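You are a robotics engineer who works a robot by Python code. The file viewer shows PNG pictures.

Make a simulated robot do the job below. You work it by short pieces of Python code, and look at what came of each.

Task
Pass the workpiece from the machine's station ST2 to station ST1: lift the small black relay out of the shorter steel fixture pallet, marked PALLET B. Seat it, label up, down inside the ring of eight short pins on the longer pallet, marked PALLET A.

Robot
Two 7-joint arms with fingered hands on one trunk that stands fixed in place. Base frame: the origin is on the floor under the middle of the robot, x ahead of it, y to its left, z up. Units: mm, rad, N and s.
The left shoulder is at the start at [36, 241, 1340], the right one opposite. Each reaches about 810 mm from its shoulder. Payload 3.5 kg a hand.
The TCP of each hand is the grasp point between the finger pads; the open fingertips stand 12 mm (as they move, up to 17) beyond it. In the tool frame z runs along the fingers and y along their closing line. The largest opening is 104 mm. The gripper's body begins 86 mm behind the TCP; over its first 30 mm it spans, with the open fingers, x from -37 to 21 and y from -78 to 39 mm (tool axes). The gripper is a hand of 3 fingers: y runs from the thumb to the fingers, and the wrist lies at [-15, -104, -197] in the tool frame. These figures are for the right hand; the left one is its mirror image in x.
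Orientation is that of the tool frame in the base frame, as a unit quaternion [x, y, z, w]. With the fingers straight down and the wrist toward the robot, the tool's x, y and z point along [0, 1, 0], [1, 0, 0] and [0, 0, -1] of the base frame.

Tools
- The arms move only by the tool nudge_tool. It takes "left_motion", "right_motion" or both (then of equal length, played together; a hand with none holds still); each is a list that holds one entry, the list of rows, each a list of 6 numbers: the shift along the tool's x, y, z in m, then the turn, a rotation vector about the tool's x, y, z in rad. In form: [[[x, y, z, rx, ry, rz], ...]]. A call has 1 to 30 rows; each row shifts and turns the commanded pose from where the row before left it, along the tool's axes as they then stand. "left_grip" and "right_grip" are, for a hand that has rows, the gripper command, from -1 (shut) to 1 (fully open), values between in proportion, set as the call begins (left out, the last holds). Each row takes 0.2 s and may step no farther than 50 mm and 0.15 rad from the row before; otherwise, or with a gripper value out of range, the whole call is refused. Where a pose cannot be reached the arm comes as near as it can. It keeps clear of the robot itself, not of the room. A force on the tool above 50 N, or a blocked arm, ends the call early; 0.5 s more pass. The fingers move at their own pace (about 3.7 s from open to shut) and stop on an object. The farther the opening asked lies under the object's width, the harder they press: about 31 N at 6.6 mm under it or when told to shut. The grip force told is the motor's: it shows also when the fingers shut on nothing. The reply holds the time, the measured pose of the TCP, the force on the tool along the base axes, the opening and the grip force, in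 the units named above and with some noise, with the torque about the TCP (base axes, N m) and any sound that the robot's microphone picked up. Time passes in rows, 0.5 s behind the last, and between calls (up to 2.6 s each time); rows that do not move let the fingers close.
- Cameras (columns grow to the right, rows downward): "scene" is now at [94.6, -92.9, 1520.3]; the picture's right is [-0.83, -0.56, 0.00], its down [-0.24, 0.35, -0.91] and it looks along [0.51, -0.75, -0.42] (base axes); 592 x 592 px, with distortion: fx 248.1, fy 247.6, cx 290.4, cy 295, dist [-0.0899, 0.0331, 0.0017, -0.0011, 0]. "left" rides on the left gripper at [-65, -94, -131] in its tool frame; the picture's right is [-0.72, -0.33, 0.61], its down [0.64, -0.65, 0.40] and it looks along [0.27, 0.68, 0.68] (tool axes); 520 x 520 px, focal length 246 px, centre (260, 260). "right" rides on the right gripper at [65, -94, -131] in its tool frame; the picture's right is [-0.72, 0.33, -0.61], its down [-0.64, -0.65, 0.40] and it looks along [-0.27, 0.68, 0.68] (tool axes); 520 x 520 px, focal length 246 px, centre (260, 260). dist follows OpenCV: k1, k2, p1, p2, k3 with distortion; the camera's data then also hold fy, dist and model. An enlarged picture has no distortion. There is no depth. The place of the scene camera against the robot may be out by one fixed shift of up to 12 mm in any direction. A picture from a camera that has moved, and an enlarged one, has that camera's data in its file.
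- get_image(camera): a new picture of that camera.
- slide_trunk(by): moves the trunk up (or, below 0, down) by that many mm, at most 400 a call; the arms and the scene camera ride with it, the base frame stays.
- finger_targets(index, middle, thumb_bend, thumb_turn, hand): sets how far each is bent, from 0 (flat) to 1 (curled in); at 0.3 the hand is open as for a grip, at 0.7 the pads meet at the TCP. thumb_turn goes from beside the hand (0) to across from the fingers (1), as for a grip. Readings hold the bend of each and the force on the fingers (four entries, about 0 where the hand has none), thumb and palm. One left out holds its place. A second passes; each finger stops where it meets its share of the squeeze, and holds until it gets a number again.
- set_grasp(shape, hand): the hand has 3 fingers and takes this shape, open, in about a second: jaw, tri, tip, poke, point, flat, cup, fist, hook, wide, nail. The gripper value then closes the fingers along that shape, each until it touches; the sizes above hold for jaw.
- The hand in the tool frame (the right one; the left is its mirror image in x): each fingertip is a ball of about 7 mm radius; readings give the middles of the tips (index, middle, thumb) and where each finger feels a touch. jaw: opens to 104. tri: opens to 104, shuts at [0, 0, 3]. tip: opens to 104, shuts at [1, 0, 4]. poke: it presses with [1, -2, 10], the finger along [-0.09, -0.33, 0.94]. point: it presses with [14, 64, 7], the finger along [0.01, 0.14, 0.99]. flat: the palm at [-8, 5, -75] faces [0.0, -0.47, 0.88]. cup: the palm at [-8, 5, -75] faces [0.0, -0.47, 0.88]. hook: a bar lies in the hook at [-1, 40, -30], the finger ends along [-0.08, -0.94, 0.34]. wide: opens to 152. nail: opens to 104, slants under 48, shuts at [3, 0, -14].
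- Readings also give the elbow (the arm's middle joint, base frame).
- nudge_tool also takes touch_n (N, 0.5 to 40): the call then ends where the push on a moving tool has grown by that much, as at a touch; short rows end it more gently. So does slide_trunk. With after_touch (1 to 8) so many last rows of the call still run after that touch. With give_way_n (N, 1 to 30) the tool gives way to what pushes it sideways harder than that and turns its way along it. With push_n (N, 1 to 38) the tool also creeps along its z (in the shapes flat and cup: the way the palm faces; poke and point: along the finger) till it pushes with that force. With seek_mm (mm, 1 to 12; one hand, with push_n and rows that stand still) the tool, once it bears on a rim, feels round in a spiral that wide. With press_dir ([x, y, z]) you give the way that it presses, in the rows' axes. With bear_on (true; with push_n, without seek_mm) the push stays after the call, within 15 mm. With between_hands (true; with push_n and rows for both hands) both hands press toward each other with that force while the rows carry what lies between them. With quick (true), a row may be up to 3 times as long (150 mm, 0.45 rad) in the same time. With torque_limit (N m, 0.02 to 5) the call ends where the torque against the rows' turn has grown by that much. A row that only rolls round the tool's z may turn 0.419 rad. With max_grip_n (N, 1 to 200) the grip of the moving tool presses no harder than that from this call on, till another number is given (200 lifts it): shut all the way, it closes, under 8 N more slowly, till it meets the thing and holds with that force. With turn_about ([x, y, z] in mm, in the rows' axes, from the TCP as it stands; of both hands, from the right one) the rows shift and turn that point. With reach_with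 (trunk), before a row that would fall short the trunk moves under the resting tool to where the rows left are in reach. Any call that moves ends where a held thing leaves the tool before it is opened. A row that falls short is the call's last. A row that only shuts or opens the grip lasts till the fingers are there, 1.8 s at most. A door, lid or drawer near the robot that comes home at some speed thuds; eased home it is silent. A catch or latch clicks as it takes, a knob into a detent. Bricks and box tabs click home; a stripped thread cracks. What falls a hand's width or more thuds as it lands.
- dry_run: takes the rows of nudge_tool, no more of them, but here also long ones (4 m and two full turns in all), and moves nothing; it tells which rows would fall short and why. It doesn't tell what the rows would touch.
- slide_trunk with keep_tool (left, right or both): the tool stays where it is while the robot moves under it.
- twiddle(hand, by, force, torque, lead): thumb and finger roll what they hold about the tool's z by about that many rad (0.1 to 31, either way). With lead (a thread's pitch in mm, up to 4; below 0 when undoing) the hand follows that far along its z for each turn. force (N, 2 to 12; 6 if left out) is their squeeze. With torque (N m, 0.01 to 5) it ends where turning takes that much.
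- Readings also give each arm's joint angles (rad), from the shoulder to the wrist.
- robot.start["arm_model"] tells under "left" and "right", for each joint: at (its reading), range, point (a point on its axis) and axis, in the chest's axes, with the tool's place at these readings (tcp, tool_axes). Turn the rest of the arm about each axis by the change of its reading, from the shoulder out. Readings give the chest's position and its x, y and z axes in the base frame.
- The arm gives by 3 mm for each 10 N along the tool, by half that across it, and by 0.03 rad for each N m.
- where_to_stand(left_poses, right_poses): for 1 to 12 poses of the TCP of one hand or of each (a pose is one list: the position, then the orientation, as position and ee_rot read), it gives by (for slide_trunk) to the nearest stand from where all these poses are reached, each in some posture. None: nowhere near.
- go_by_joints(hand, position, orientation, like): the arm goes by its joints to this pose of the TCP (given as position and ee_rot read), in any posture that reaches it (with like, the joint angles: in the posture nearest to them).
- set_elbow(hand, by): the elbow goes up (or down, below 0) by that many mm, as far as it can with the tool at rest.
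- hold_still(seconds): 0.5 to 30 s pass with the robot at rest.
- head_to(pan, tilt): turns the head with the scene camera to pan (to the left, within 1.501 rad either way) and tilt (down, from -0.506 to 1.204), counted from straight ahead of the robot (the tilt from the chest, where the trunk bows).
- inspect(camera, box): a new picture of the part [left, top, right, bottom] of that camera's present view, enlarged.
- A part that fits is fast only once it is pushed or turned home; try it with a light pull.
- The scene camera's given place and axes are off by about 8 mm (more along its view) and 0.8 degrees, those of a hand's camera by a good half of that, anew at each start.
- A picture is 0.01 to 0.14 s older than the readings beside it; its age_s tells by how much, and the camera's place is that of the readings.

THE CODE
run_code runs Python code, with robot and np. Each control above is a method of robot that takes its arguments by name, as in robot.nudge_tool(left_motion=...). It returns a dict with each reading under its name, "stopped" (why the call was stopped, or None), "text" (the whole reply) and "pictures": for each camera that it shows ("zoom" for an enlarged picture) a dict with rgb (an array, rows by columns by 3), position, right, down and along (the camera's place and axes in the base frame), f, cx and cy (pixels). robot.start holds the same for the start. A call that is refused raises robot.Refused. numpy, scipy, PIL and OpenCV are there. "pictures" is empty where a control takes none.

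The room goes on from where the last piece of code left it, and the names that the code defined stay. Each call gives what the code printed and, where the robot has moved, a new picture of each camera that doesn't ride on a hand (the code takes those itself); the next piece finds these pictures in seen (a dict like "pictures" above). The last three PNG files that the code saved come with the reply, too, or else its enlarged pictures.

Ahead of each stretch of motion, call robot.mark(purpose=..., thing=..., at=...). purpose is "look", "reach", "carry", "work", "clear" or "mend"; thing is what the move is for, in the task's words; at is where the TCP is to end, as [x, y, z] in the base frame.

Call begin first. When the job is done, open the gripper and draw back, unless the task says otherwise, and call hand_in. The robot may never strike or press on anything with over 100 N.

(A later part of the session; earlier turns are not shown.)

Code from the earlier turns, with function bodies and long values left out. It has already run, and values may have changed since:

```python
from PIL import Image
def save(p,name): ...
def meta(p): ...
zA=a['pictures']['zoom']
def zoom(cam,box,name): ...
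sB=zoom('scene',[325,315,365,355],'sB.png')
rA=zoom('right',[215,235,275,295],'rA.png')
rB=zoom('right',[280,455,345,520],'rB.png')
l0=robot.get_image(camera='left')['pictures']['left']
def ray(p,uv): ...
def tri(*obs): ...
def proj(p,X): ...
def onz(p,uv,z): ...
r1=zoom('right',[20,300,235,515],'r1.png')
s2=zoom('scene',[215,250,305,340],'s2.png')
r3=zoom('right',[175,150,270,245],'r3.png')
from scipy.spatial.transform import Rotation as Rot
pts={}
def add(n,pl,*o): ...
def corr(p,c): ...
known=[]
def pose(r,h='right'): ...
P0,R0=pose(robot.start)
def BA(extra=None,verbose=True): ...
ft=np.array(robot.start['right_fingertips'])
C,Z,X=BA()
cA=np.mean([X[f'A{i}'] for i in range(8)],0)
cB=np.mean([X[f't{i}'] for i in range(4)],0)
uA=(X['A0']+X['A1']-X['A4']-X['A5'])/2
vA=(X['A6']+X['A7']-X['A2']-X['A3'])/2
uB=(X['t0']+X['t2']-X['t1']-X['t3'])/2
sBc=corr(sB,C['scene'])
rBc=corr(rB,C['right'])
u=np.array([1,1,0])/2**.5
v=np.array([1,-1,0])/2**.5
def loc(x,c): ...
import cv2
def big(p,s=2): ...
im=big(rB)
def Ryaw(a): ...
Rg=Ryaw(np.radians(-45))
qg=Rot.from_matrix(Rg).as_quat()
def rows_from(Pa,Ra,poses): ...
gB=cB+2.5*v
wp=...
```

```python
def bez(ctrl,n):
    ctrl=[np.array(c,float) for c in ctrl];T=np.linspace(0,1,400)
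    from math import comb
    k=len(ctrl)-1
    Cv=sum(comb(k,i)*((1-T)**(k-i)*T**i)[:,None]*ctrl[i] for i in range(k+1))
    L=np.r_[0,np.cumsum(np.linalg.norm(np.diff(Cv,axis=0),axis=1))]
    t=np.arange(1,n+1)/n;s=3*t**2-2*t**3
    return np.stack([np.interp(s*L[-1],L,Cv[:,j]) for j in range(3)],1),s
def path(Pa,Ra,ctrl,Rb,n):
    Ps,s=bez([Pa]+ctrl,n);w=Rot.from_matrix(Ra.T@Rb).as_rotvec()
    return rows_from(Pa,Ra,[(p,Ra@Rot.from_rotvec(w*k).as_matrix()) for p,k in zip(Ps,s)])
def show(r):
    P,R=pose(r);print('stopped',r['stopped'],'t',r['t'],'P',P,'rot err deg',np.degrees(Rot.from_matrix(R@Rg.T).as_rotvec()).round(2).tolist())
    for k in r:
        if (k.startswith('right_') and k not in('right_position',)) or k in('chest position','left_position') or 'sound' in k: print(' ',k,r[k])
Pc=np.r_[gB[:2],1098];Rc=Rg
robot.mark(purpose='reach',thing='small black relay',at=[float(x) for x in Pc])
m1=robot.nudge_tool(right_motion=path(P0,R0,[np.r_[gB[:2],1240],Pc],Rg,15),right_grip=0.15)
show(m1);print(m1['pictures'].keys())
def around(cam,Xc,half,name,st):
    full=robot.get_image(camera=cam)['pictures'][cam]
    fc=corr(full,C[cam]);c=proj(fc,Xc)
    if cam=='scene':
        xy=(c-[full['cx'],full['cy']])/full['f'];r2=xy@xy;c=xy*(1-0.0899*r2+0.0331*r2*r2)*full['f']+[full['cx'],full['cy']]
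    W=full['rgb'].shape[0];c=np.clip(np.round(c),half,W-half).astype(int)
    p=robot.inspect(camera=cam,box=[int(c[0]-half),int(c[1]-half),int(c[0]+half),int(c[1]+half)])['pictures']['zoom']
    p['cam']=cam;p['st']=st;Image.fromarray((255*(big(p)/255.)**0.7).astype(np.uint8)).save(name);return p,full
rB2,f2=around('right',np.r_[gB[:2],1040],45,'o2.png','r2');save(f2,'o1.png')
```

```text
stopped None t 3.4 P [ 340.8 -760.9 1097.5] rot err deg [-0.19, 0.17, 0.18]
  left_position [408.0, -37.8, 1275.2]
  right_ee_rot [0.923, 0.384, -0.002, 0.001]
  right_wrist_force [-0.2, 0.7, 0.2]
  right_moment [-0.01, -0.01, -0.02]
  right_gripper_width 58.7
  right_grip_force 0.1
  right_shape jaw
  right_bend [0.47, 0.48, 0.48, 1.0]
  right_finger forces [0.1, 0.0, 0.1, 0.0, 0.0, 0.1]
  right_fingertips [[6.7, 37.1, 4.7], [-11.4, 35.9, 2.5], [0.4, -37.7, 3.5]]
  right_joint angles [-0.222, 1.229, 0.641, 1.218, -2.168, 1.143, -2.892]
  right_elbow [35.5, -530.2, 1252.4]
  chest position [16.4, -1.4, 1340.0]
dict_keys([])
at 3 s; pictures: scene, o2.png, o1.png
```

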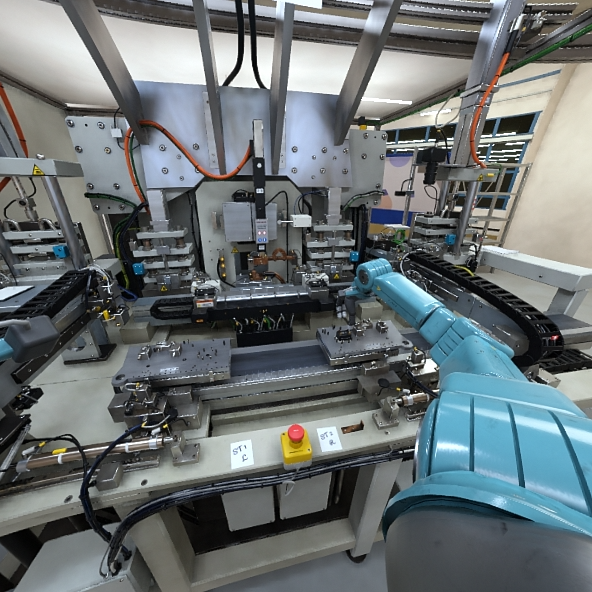

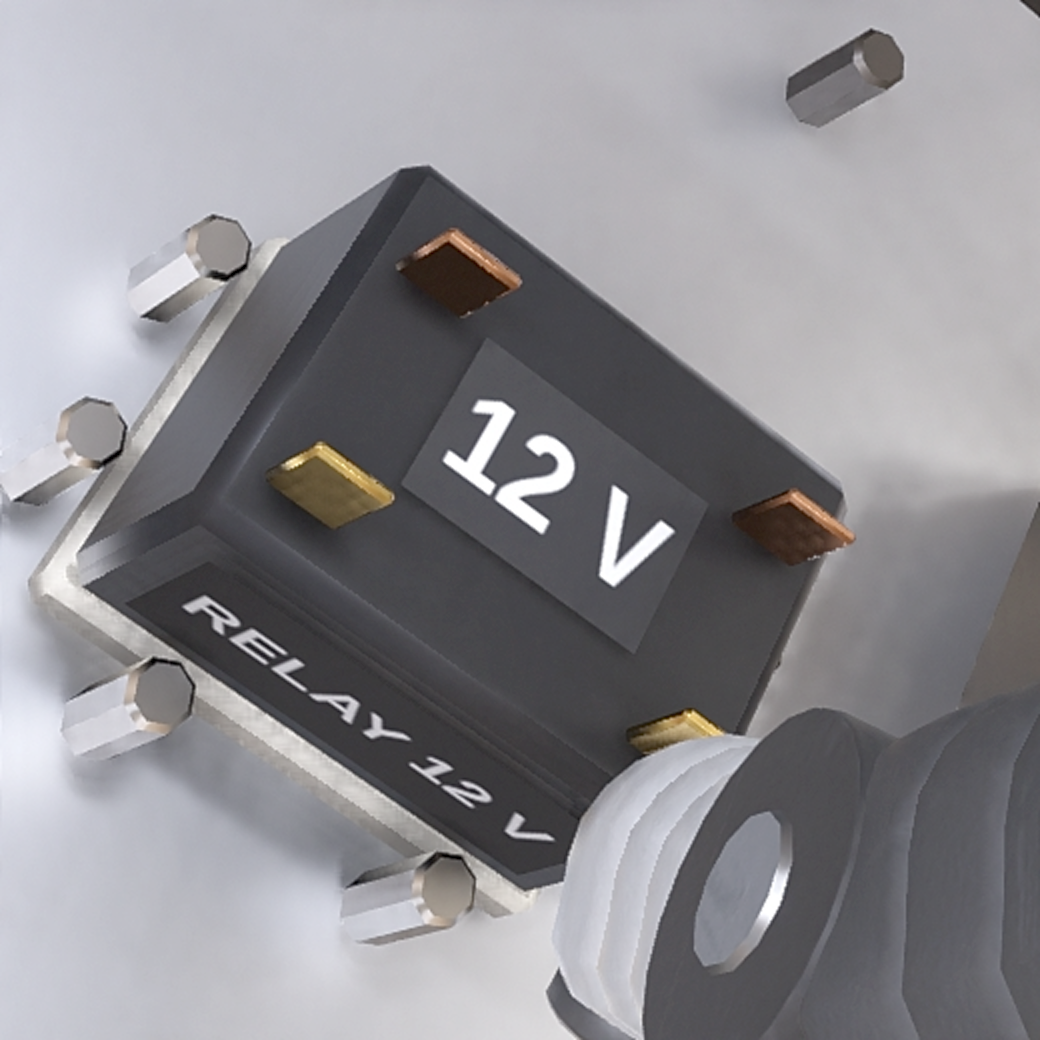

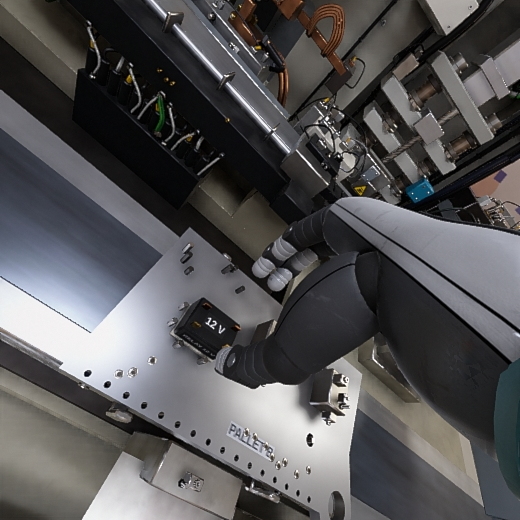

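```python
h=lambda x,y:((x+.5)/2-.5,(y+.5)/2-.5)
for p in (rA,rB,r1,r3): p['st']='r0'
for n,uv in [('B0',h(222,246)),('B1',h(93,431)),('B2',h(165,692)),('B3',h(448,887)),('t0',h(357,469)),('t2',h(487,256)),('t3',h(824,514)),('Bk2',h(882,59))]:
    print(n,proj(corr(rB2,C['right']),X[n]),uv);add(n,None,(rB2,uv))
add('L0','top',(rB2,h(402,483)),(sB,h(494,555)));pts.pop('L0')
add('L1','top',(rB2,h(636,652)),(sB,h(658,538)))
add('L3','top',(rB2,h(488,338)),(sB,h(456,498)))
C,Z,X=BA()
cA=np.mean([X[f'A{i}'] for i in range(8)],0); cB=(X['t0']+X['t3'])/2
print(cA,cB)
for n in ['B0','B1','B2','B3','t0','t1','t2','t3','L1','L3']: print(n,loc(X[n],cB))
q=corr(rB2,C['right'])
for n,uv,z in [('lab',h(402,483),Z['top']),('lab',h(636,652),Z['top']),('lab',h(708,503),Z['top']),('lab',h(488,338),Z['top']),('top',h(430,178),Z['top']),('top',h(215,505),Z['top']),('top',h(843,497),Z['top']),('base',h(30,580),Z['A']+1),('base',h(42,610),Z['A']+1),('base',h(500,916),Z['A']+1),('base',h(268,240),Z['A']+4),('body',h(76,555),Z['A']+5),('body',h(84,586),Z['A']+5),('body',h(526,890),Z['A']+5)]:
    print(n,loc(onz(q,uv,z),cB))
sB2,_=around('scene',np.r_[gB[:2],1070],30,'o2.png',None)
```

```text
B0 [130.3 122. ] (110.75, 122.75)
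B1 [ 71.2 212.2] (46.25, 215.25)
B2 [107.  340.6] (82.25, 345.75)
B3 [244.6 434.8] (223.75, 443.25)
t0 [197.7 233.6] (178.25, 234.25)
t2 [261.5 129.5] (243.25, 127.75)
t3 [426.5 254.2] (411.75, 256.75)
Bk2 [452.7  28.3] (440.75, 29.25)
cost 14.256799114327496 292 max 1.7945510483002323
scene [-4.8  8.3 10.1] [-0.17, 0.05, 0.08]
right [2.1 0.7 1.8] [0.01, -0.16, 0.03]
left [ 0.4  1.2 -4. ] [0.22, -0.02, -0.21]
r0 [ 0. -0.  0.] [-0.02, -0.01, 0.01]
r2 [0. 0. 0.] [0.02, -0.01, -0.01]
{'A': np.float64(1026.0), 'As': np.float64(1027.0), 'Bs': np.float64(1026.4), 'E': np.float64(932.0), 'T': np.float64(877.3), 'pinA': np.float64(1037.7), 'pinB': np.float64(1037.5), 'tab': np.float64(1062.2), 'top': np.float64(1054.6)}
[ 648.4 -447.7 1037.7] [ 339.  -753.5 1062.2]
B0 [  25.6   10.2 1037.5]
B1 [  25.6   -6.  1037.5]
B2 [  11.8  -17.4 1037.5]
B3 [ -12.4  -17.4 1037.5]
t0 [  15.1   -8.6 1062.2]
t1 [ -15.2   -8.3 1062.2]
t2 [  15.     8.5 1062.2]
t3 [ -15.1    8.6 1062.2]
L1 [ -10.2   -3.9 1054.6]
L3 [   9.9    7.9 1054.6]
lab [  10.    -4.1 1054.6]
lab [ -10.2   -3.9 1054.6]
lab [ -10.1    8.  1054.6]
lab [   9.9    7.9 1054.6]
top [  19.4   14.8 1054.6]
top [  19.7  -12.5 1054.6]
top [ -19.4   14.9 1054.6]
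base [  21.5  -12.7 1027. ]
base [  19.6  -13.9 1027. ]
base [ -21.1  -13.4 1027. ]
base [  21.6   16.5 1030. ]
body [  20.6  -11.  1031. ]
body [  18.9  -12.4 1031. ]
body [ -20.4  -12.3 1031. ]
at 3 s; pictures: o2.png
```

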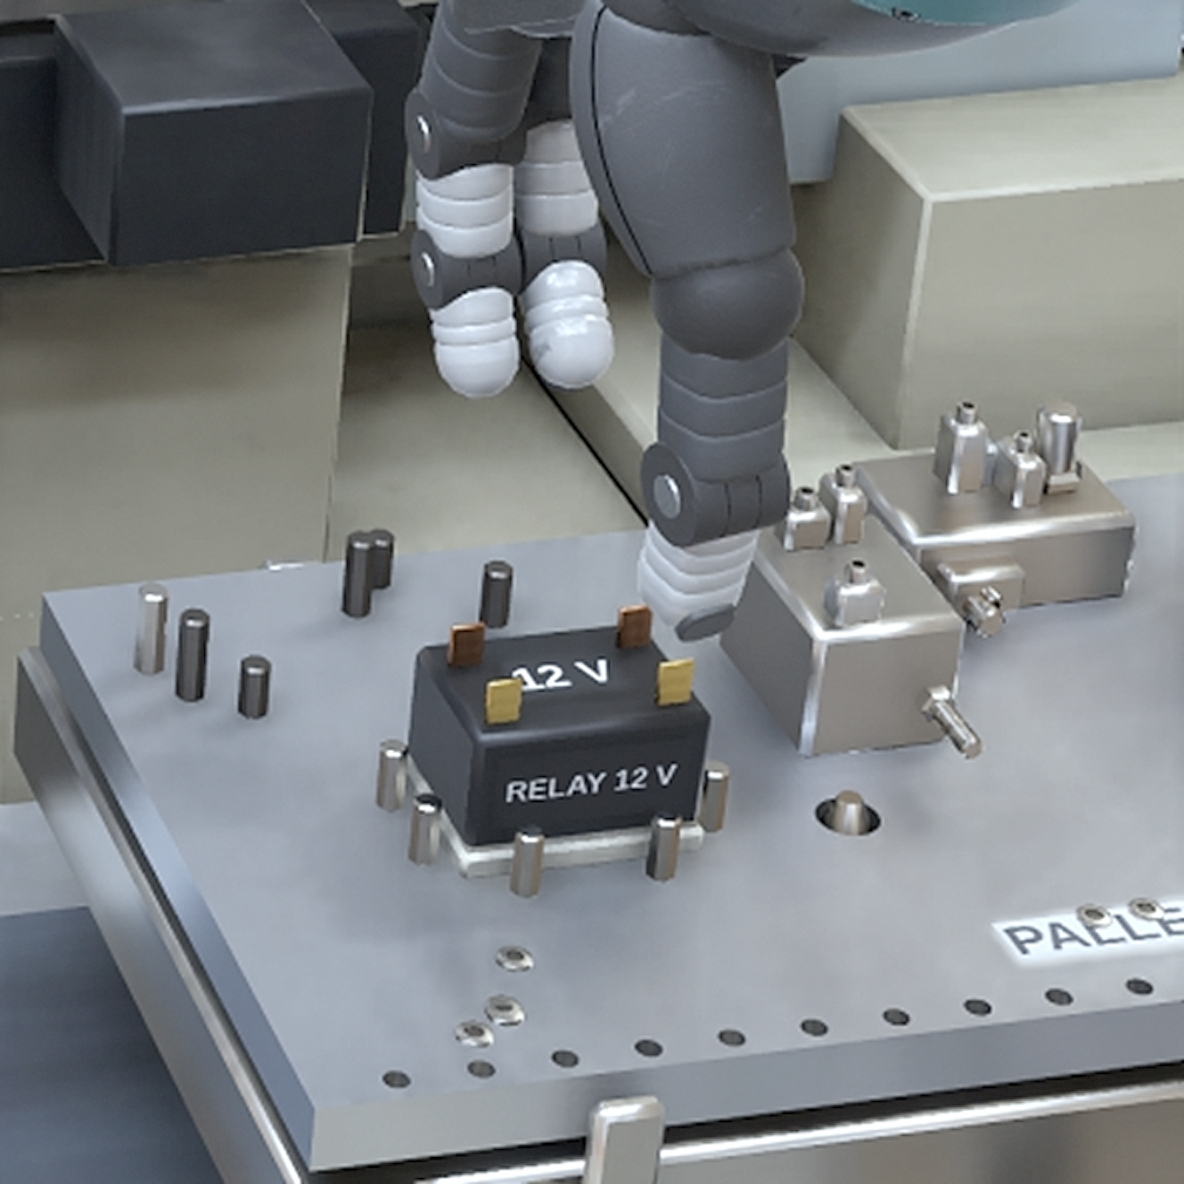

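```python
rs=[robot.get_image(camera='right') for _ in range(4)]
print([k for k in rs[0]])
P1,R1=pose(m1);ft1=np.array(m1['right_fingertips'])
if 'right_position' in rs[0]:
    for r in rs: print(r['right_position'],r['right_ee_rot'],r['right_fingertips'])
    ft1=np.mean([r['right_fingertips'] for r in rs],0);P1=np.mean([r['right_position'] for r in rs],0)
for r in rs: print(r['pictures']['right']['position'],r['pictures']['right']['along'].tolist())
T1=P1+ft1@R1.T
rF,_=around('right',T1.mean(0),65,'o1.png','r2')
def draw(p,name,balls=(),lines=(),dots=()):
    q=corr(p,C[p['cam']]+(C[p['st']] if p.get('st') in C else 0));im=(255*(big(p)/255.)**0.7).astype(np.uint8).copy()
    pj=lambda x:tuple(int(round(k)) for k in (proj(q,x)*2+.5))
    for x,rad in balls:
        d=(x-q['position']);d/=np.linalg.norm(d);a=np.cross(d,[0,0,1.]);a/=np.linalg.norm(a);b=np.cross(d,a)
        cv2.polylines(im,[np.array([pj(x+rad*(a*np.cos(t)+b*np.sin(t))) for t in np.linspace(0,6.28,40)])],True,(255,0,0),1,cv2.LINE_AA)
    for a,b in lines: cv2.line(im,pj(a),pj(b),(0,255,0),1,cv2.LINE_AA)
    for x in dots: cv2.drawMarker(im,pj(x),(255,0,0),cv2.MARKER_CROSS,12,1)
    Image.fromarray(im).save(name)
draw(rF,'o1.png',balls=[(t,7) for t in T1]);draw(sB2,'o2.png',balls=[(t,7) for t in T1])
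```

```text
['stopped', 'text', 'taken', 'pictures']
[ 322.2 -648.3 1228.2] [0.2916, -0.6757, -0.6771]
[ 322.2 -648.3 1228.2] [0.2916, -0.6757, -0.6771]
[ 322.2 -648.3 1228.2] [0.2916, -0.6757, -0.6771]
[ 322.2 -648.3 1228.2] [0.2916, -0.6757, -0.6771]
at 3 s; pictures: o1.png, o2.png
```

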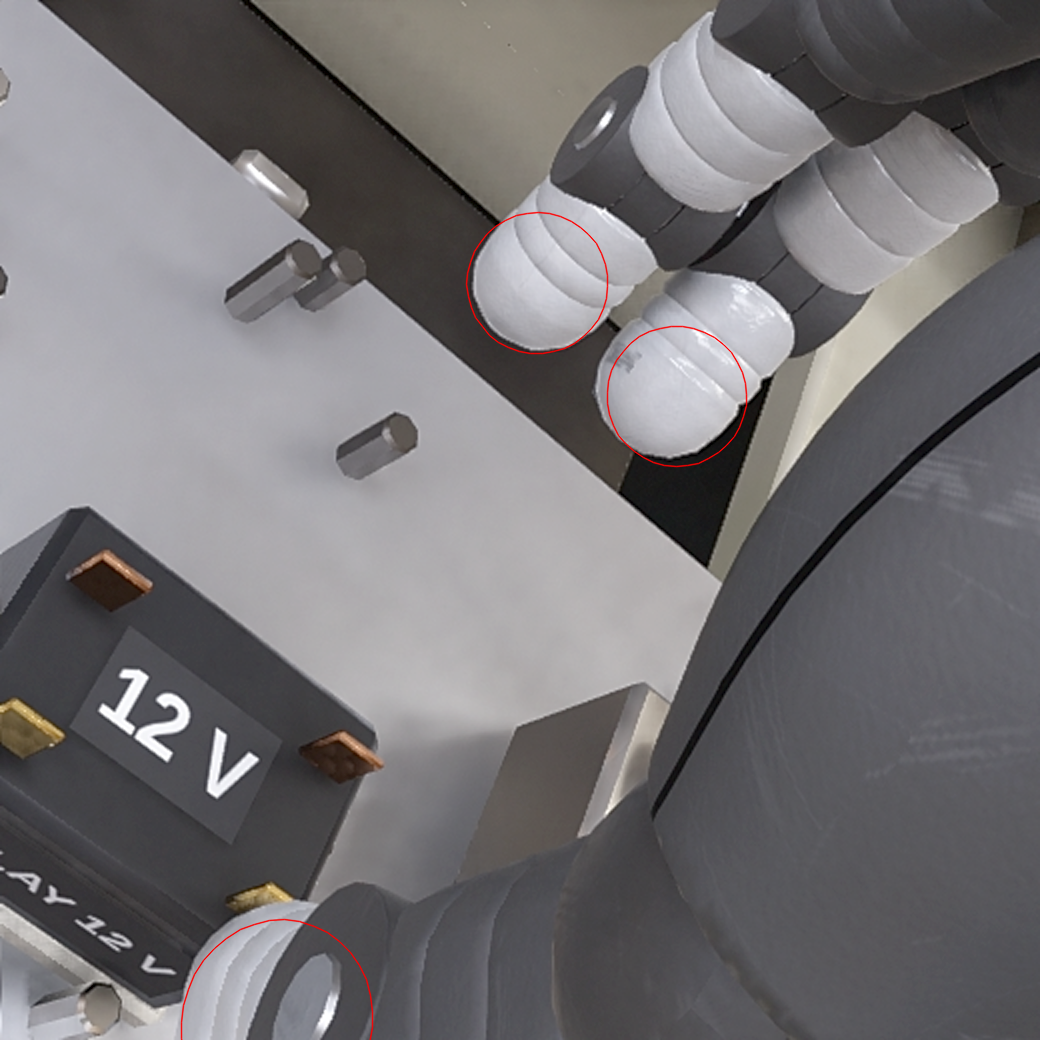

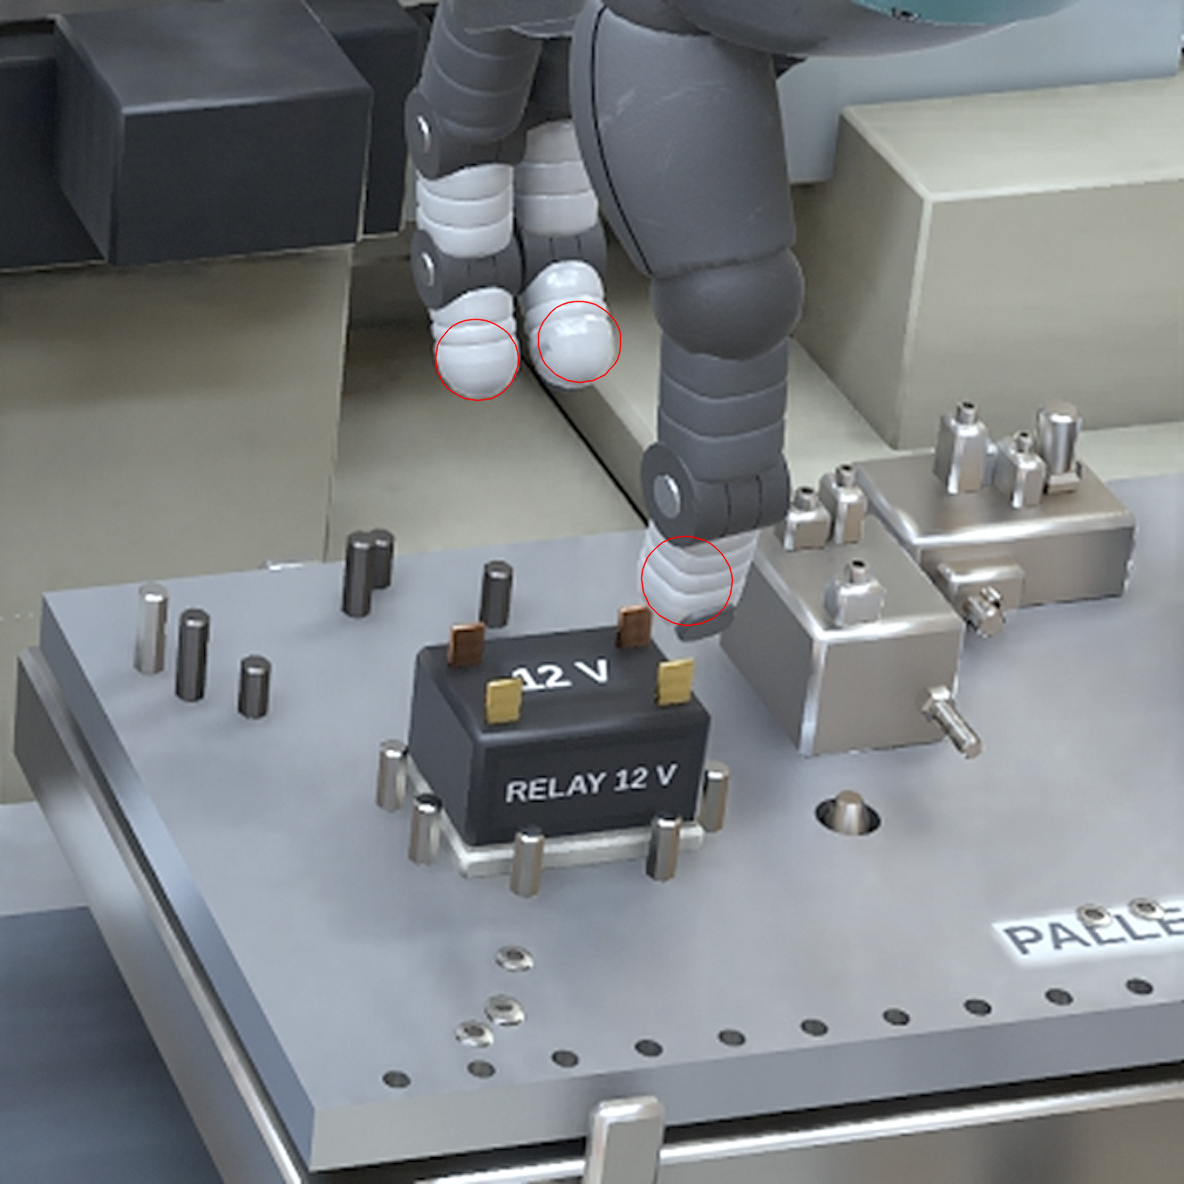

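```python
ftn=np.array([[6.3,36.7,4.1],[-11.1,36.4,3.4]])
T1n=P1+ftn@R1.T
known+= [(sB2,np.array(h(476,355)),T1n[0],0.8),(sB2,np.array(h(571,346)),T1n[1],0.8),(rF,np.array(h(541,282)),T1n[0],0.8),(rF,np.array(h(667,388)),T1n[1],0.8)]
C,Z,X=BA()
gB=(X['L1']+X['L3'])/2;print(gB)
Pn=np.r_[gB[:2]+[0,0.4],Z['pinB']+13.8]
robot.mark(purpose='reach',thing='small black relay',at=[float(x) for x in Pn])
m2=robot.nudge_tool(right_motion=path(Pc,Rc,[Pn+[0,0,28],Pn],Rg,7),touch_n=6);Pc=Pn;print(Pc)
show(m2)
rB3,f3=around('right',np.r_[gB[:2],1045],75,'o1.png','r3')
sB3,_=around('scene',np.r_[gB[:2],1050],22,'o2.png',None)
draw(rB3,'o1.png',dots=[X[n] for n in ['B0','B1','B2','B3','t0','t1','t2','t3','L1','L3']])
```

```text
cost 14.616511677900942 300 max 1.79813694846627
scene [-4.9  8.3 10. ] [-0.17, 0.1, 0.09]
right [2.2 1.  1.8] [-0.01, -0.14, 0.06]
left [ 0.5  1.1 -4. ] [0.24, -0.01, -0.18]
r0 [-0.  -0.1  0. ] [-0.02, -0.01, 0.02]
r2 [0.  0.1 0. ] [0.02, -0.0, -0.01]
{'A': np.float64(1025.7), 'As': np.float64(1026.6), 'Bs': np.float64(1026.4), 'E': np.float64(931.8), 'T': np.float64(877.0), 'pinA': np.float64(1037.4), 'pinB': np.float64(1037.5), 'tab': np.float64(1062.2), 'top': np.float64(1054.6)}
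[ 339.8 -755.2 1054.6]
[ 339.8 -754.8 1051.3]
stopped None t 5.8 P [ 339.7 -753.9 1051.1] rot err deg [-0.26, 0.02, 0.18]
  left_position [408.1, -37.7, 1275.2]
  right_ee_rot [0.923, 0.384, -0.001, 0.002]
  right_wrist_force [0.0, -0.4, -0.6]
  right_moment [0.01, -0.02, 0.01]
  right_gripper_width 58.7
  right_grip_force 0.0
  right_shape jaw
  right_bend [0.47, 0.48, 0.48, 1.0]
  right_finger forces [0.1, 0.1, 0.1, 0.0, 0.0, 0.1]
  right_fingertips [[6.7, 37.1, 4.7], [-11.4, 35.9, 2.5], [0.4, -37.7, 3.5]]
  right_joint angles [-0.229, 1.169, 0.571, 1.215, -2.196, 1.047, -2.873]
  right_elbow [31.2, -522.5, 1234.0]
  chest position [16.4, -1.4, 1340.0]
at 6 s; pictures: scene, o2.png, o1.png
```

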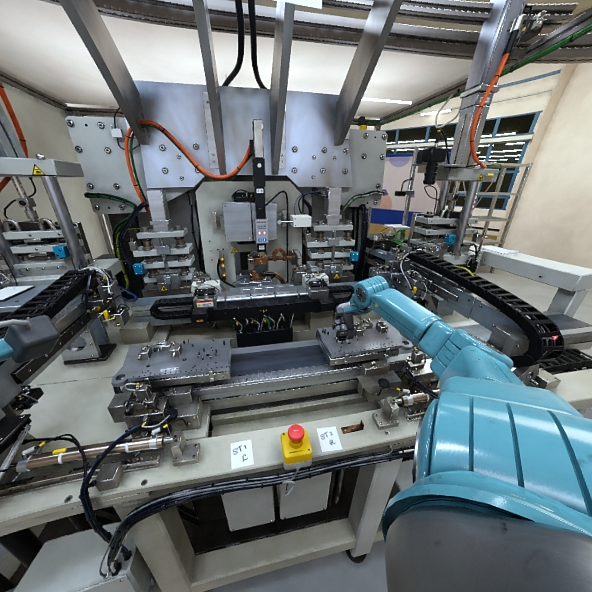

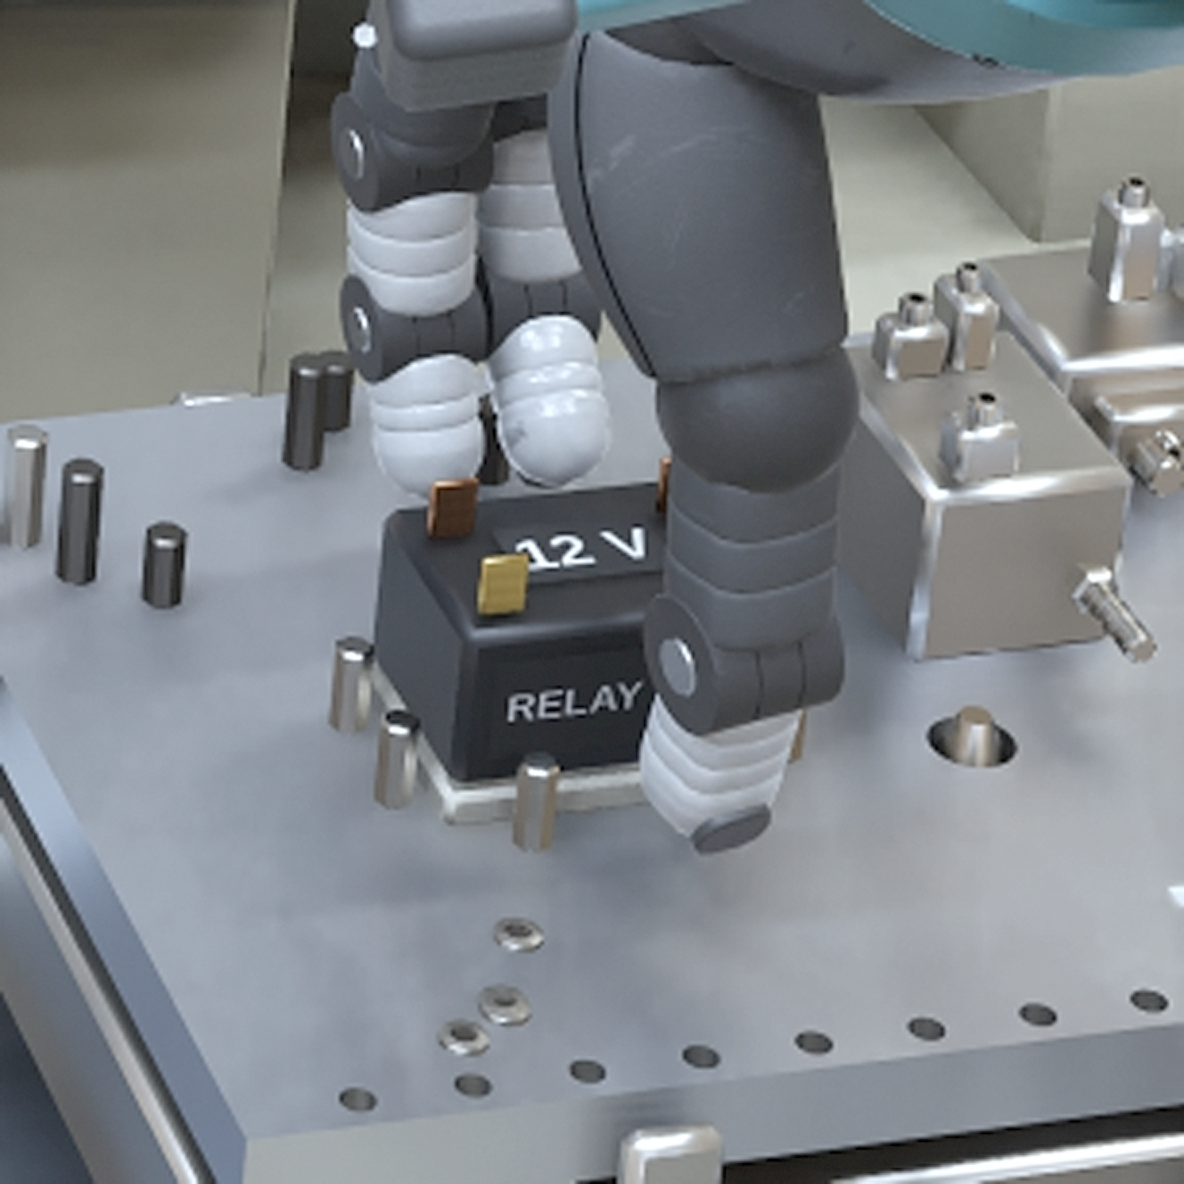

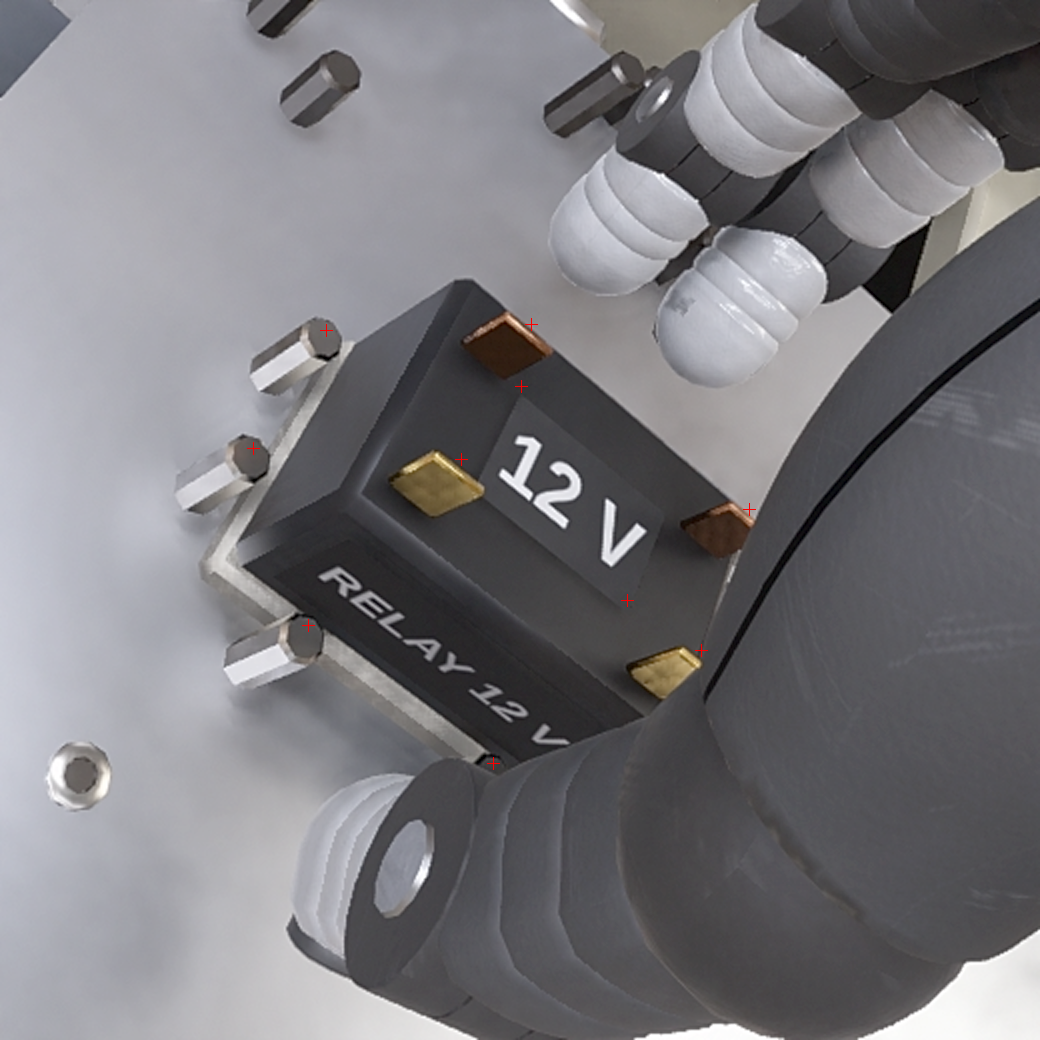

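```python
robot.mark(purpose='reach',thing='small black relay',at=[float(x) for x in Pc])
m3=robot.nudge_tool(right_motion=[[[0]*6]],right_grip=-1,max_grip_n=14)
show(m3);print(m3['text'][:300])
rB4,f4=around('right',np.r_[gB[:2],1045],75,'o1.png','r4')
sB4,_=around('scene',np.r_[gB[:2],1050],22,'o2.png',None)
```

```text
stopped None t 8.1 P [ 340.5 -754.8 1053.7] rot err deg [-0.26, 0.02, 0.18]
  left_position [408.1, -37.7, 1275.2]
  right_ee_rot [0.923, 0.384, -0.001, 0.002]
  right_wrist_force [-0.1, -0.3, 0.2]
  right_mean force [0.12, 0.06, 0.36]
  right_moment [-0.01, 0.0, 0.01]
  right_gripper_width 23.2
  right_grip_force 13.5
  right_shape jaw
  right_bend [0.62, 0.61, 0.6, 1.0]
  right_finger forces [9.6, 3.5, 0.1, 0.1, 13.1, 0.1]
  right_fingertips [[6.9, 16.8, 3.8], [-11.2, 18.8, 3.7], [0.5, -21.5, 2.8]]
  right_touch [[5.9, 12.3, 3.9], [-11.2, 14.7, 3.2], [0.5, -17.8, 2.6]]
  right_joint angles [-0.23, 1.169, 0.572, 1.216, -2.194, 1.047, -2.873]
  right_elbow [31.2, -522.5, 1234.0]
  chest position [16.4, -1.3, 1340.0]
t: 8.1
left_position: [408.1, -37.7, 1275.2]
left_ee_rot: [0.707, 0.707, 0.0, 0.0]
left_wrist_force: [-0.5, 0.3, -0.1]
left_mean force: [0.01, -0.2, -0.1]
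left_moment: [0.01, 0.02, 0.04]
left_gripper_width: 104.0
left_grip_force: 0.2
left_shape: jaw
left_bend: [0.3, 0.3, 0.3, 0.97]
left_finger force
at 8 s; pictures: scene, o1.png, o2.png
```

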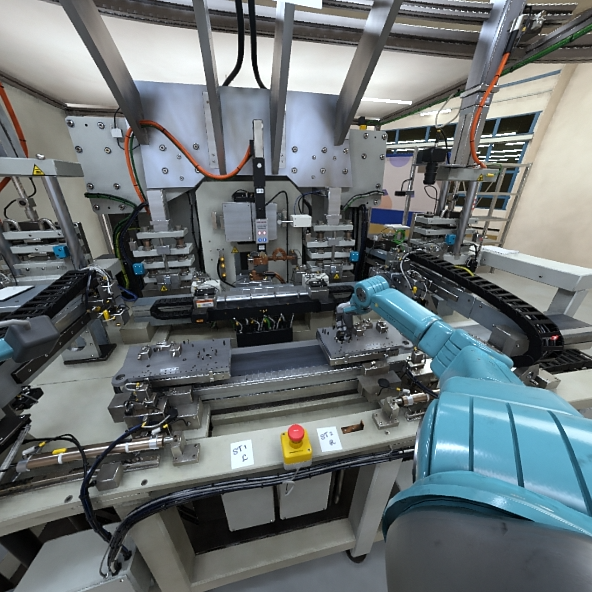

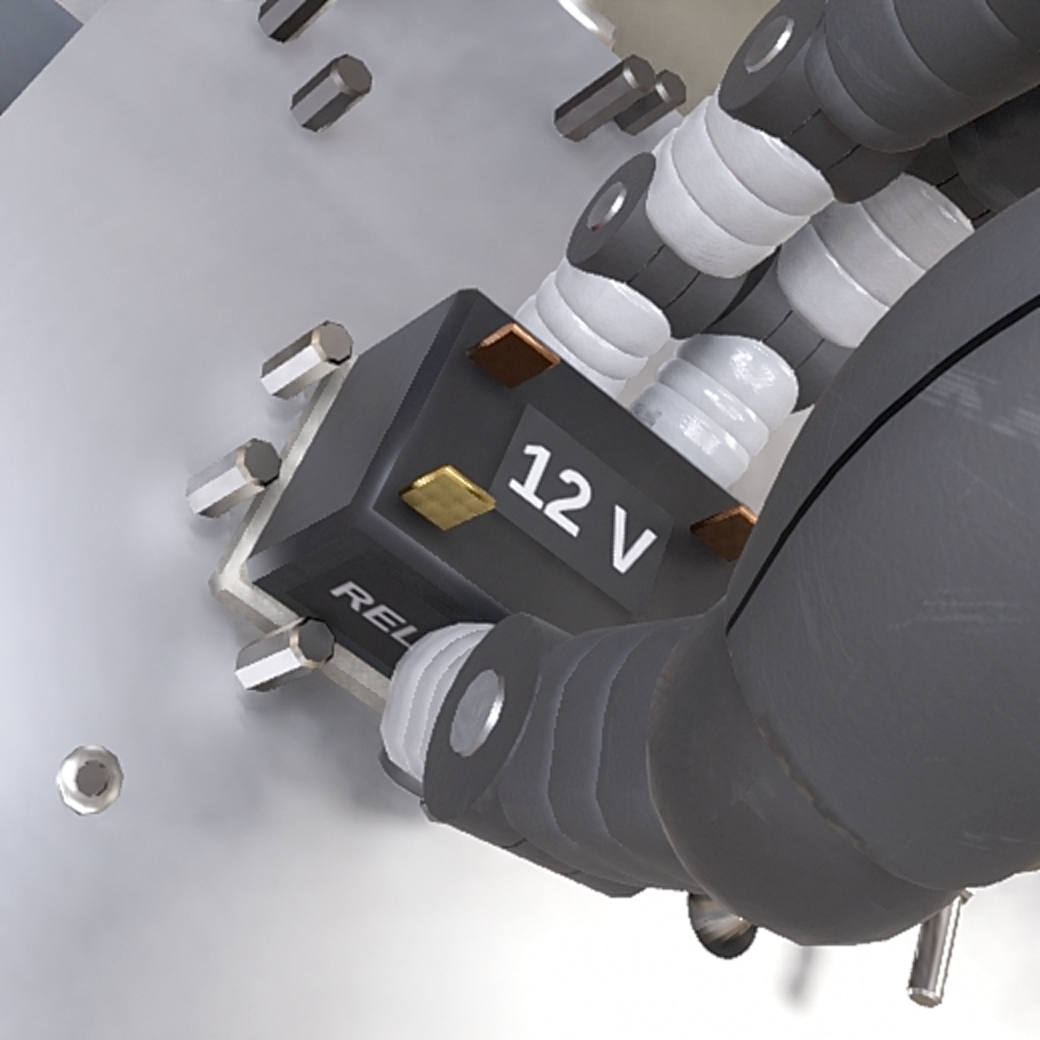

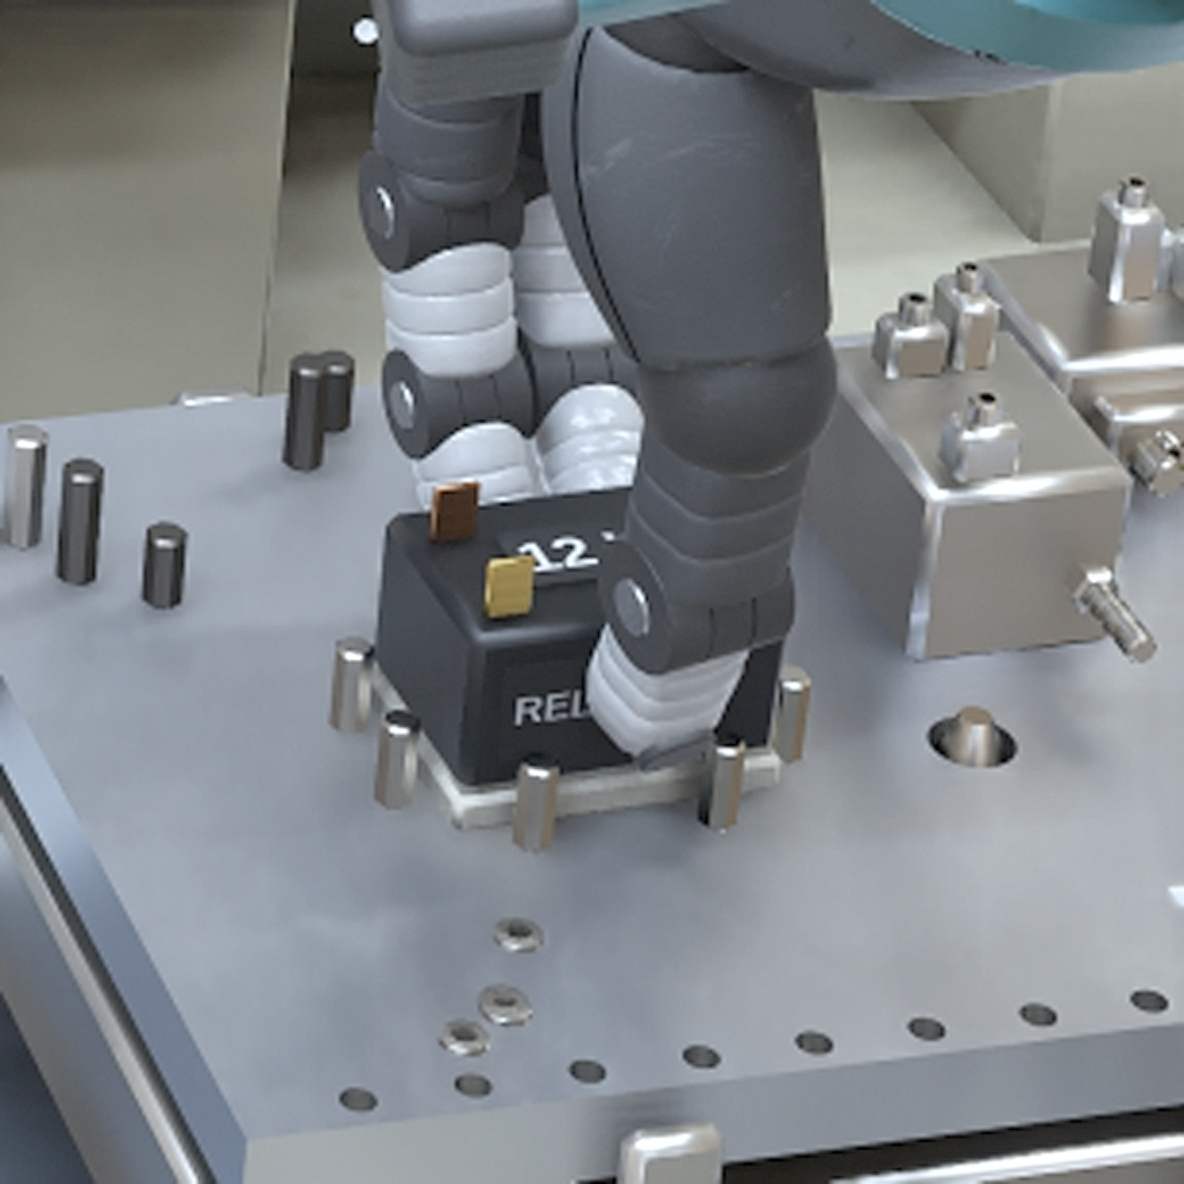

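```python
cA=np.mean([X[f'A{i}'] for i in range(8)],0)
y1,e=tri((corr(zA,C['scene']),(410,108)),(corr(l0,C['left']),(451,23)));print('Y1 box',loc(y1,cA),e)
assert loc(y1,cA)[1]>90
Pn=np.r_[(cA+1.3*v)[:2],1082]
up=[Pc+[0,0,d] for d in (2,7,15,26)]
Ps,_=bez([up[-1],up[-1]+[0,0,60],Pn+[0,0,60],Pn],18)
# blend: keep speed after the straight lift
Ps=Ps[1:]
poses=[(p,Rg) for p in up+list(Ps)]
print([round(float(np.linalg.norm(r[:3])*1000)) for r in rows_from(Pc,Rc,poses)[0]])
robot.mark(purpose='carry',thing='small black relay',at=[float(x) for x in Pn])
m4=robot.nudge_tool(right_motion=rows_from(Pc,Rc,poses));Pc=Pn;print(Pc)
show(m4)
rA5,f5=around('right',np.r_[cA[:2],1052],65,'o1.png','r5')
sA5,_=around('scene',np.r_[cA[:2],1050],22,'o2.png',None)
lA5,_=around('left',np.r_[cA[:2],1050],40,'o3.png',None)
draw(rA5,'o1.png',dots=[X[f'A{i}'] for i in range(8)]+[X['Ahole']])
```

```text
Y1 box [  62.3  261.5 1001.2] [0.9, 0.9]
[2, 5, 8, 11, 15, 18, 24, 29, 33, 35, 37, 38, 38, 37, 35, 33, 29, 24, 18, 12, 4]
[ 649.4 -449.1 1082. ]
stopped None t 12.6 P [ 649.  -448.9 1080.7] rot err deg [-0.15, 0.06, 0.03]
  left_position [408.0, -37.8, 1275.5]
  right_ee_rot [0.924, 0.383, -0.001, 0.001]
  right_wrist_force [0.1, 0.3, -0.5]
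  right_moment [0.0, 0.01, 0.01]
  right_gripper_width 22.5
  right_grip_force 13.2
  right_shape jaw
  right_bend [0.62, 0.61, 0.6, 1.0]
  right_finger forces [10.2, 3.5, 0.0, 0.1, 13.5, 0.0]
  right_fingertips [[6.9, 16.8, 3.8], [-11.2, 18.8, 3.7], [0.5, -21.5, 2.8]]
  right_touch [[5.9, 13.1, 4.7], [-10.8, 13.6, 4.1], [-0.3, -17.2, 2.6]]
  right_joint angles [1.272, 0.63, -1.007, 0.867, -2.541, 1.271, -2.157]
  right_elbow [285.3, -398.5, 1267.2]
  chest position [16.4, -0.3, 1340.5]
at 13 s; pictures: scene, o2.png, o3.png, o1.png
```

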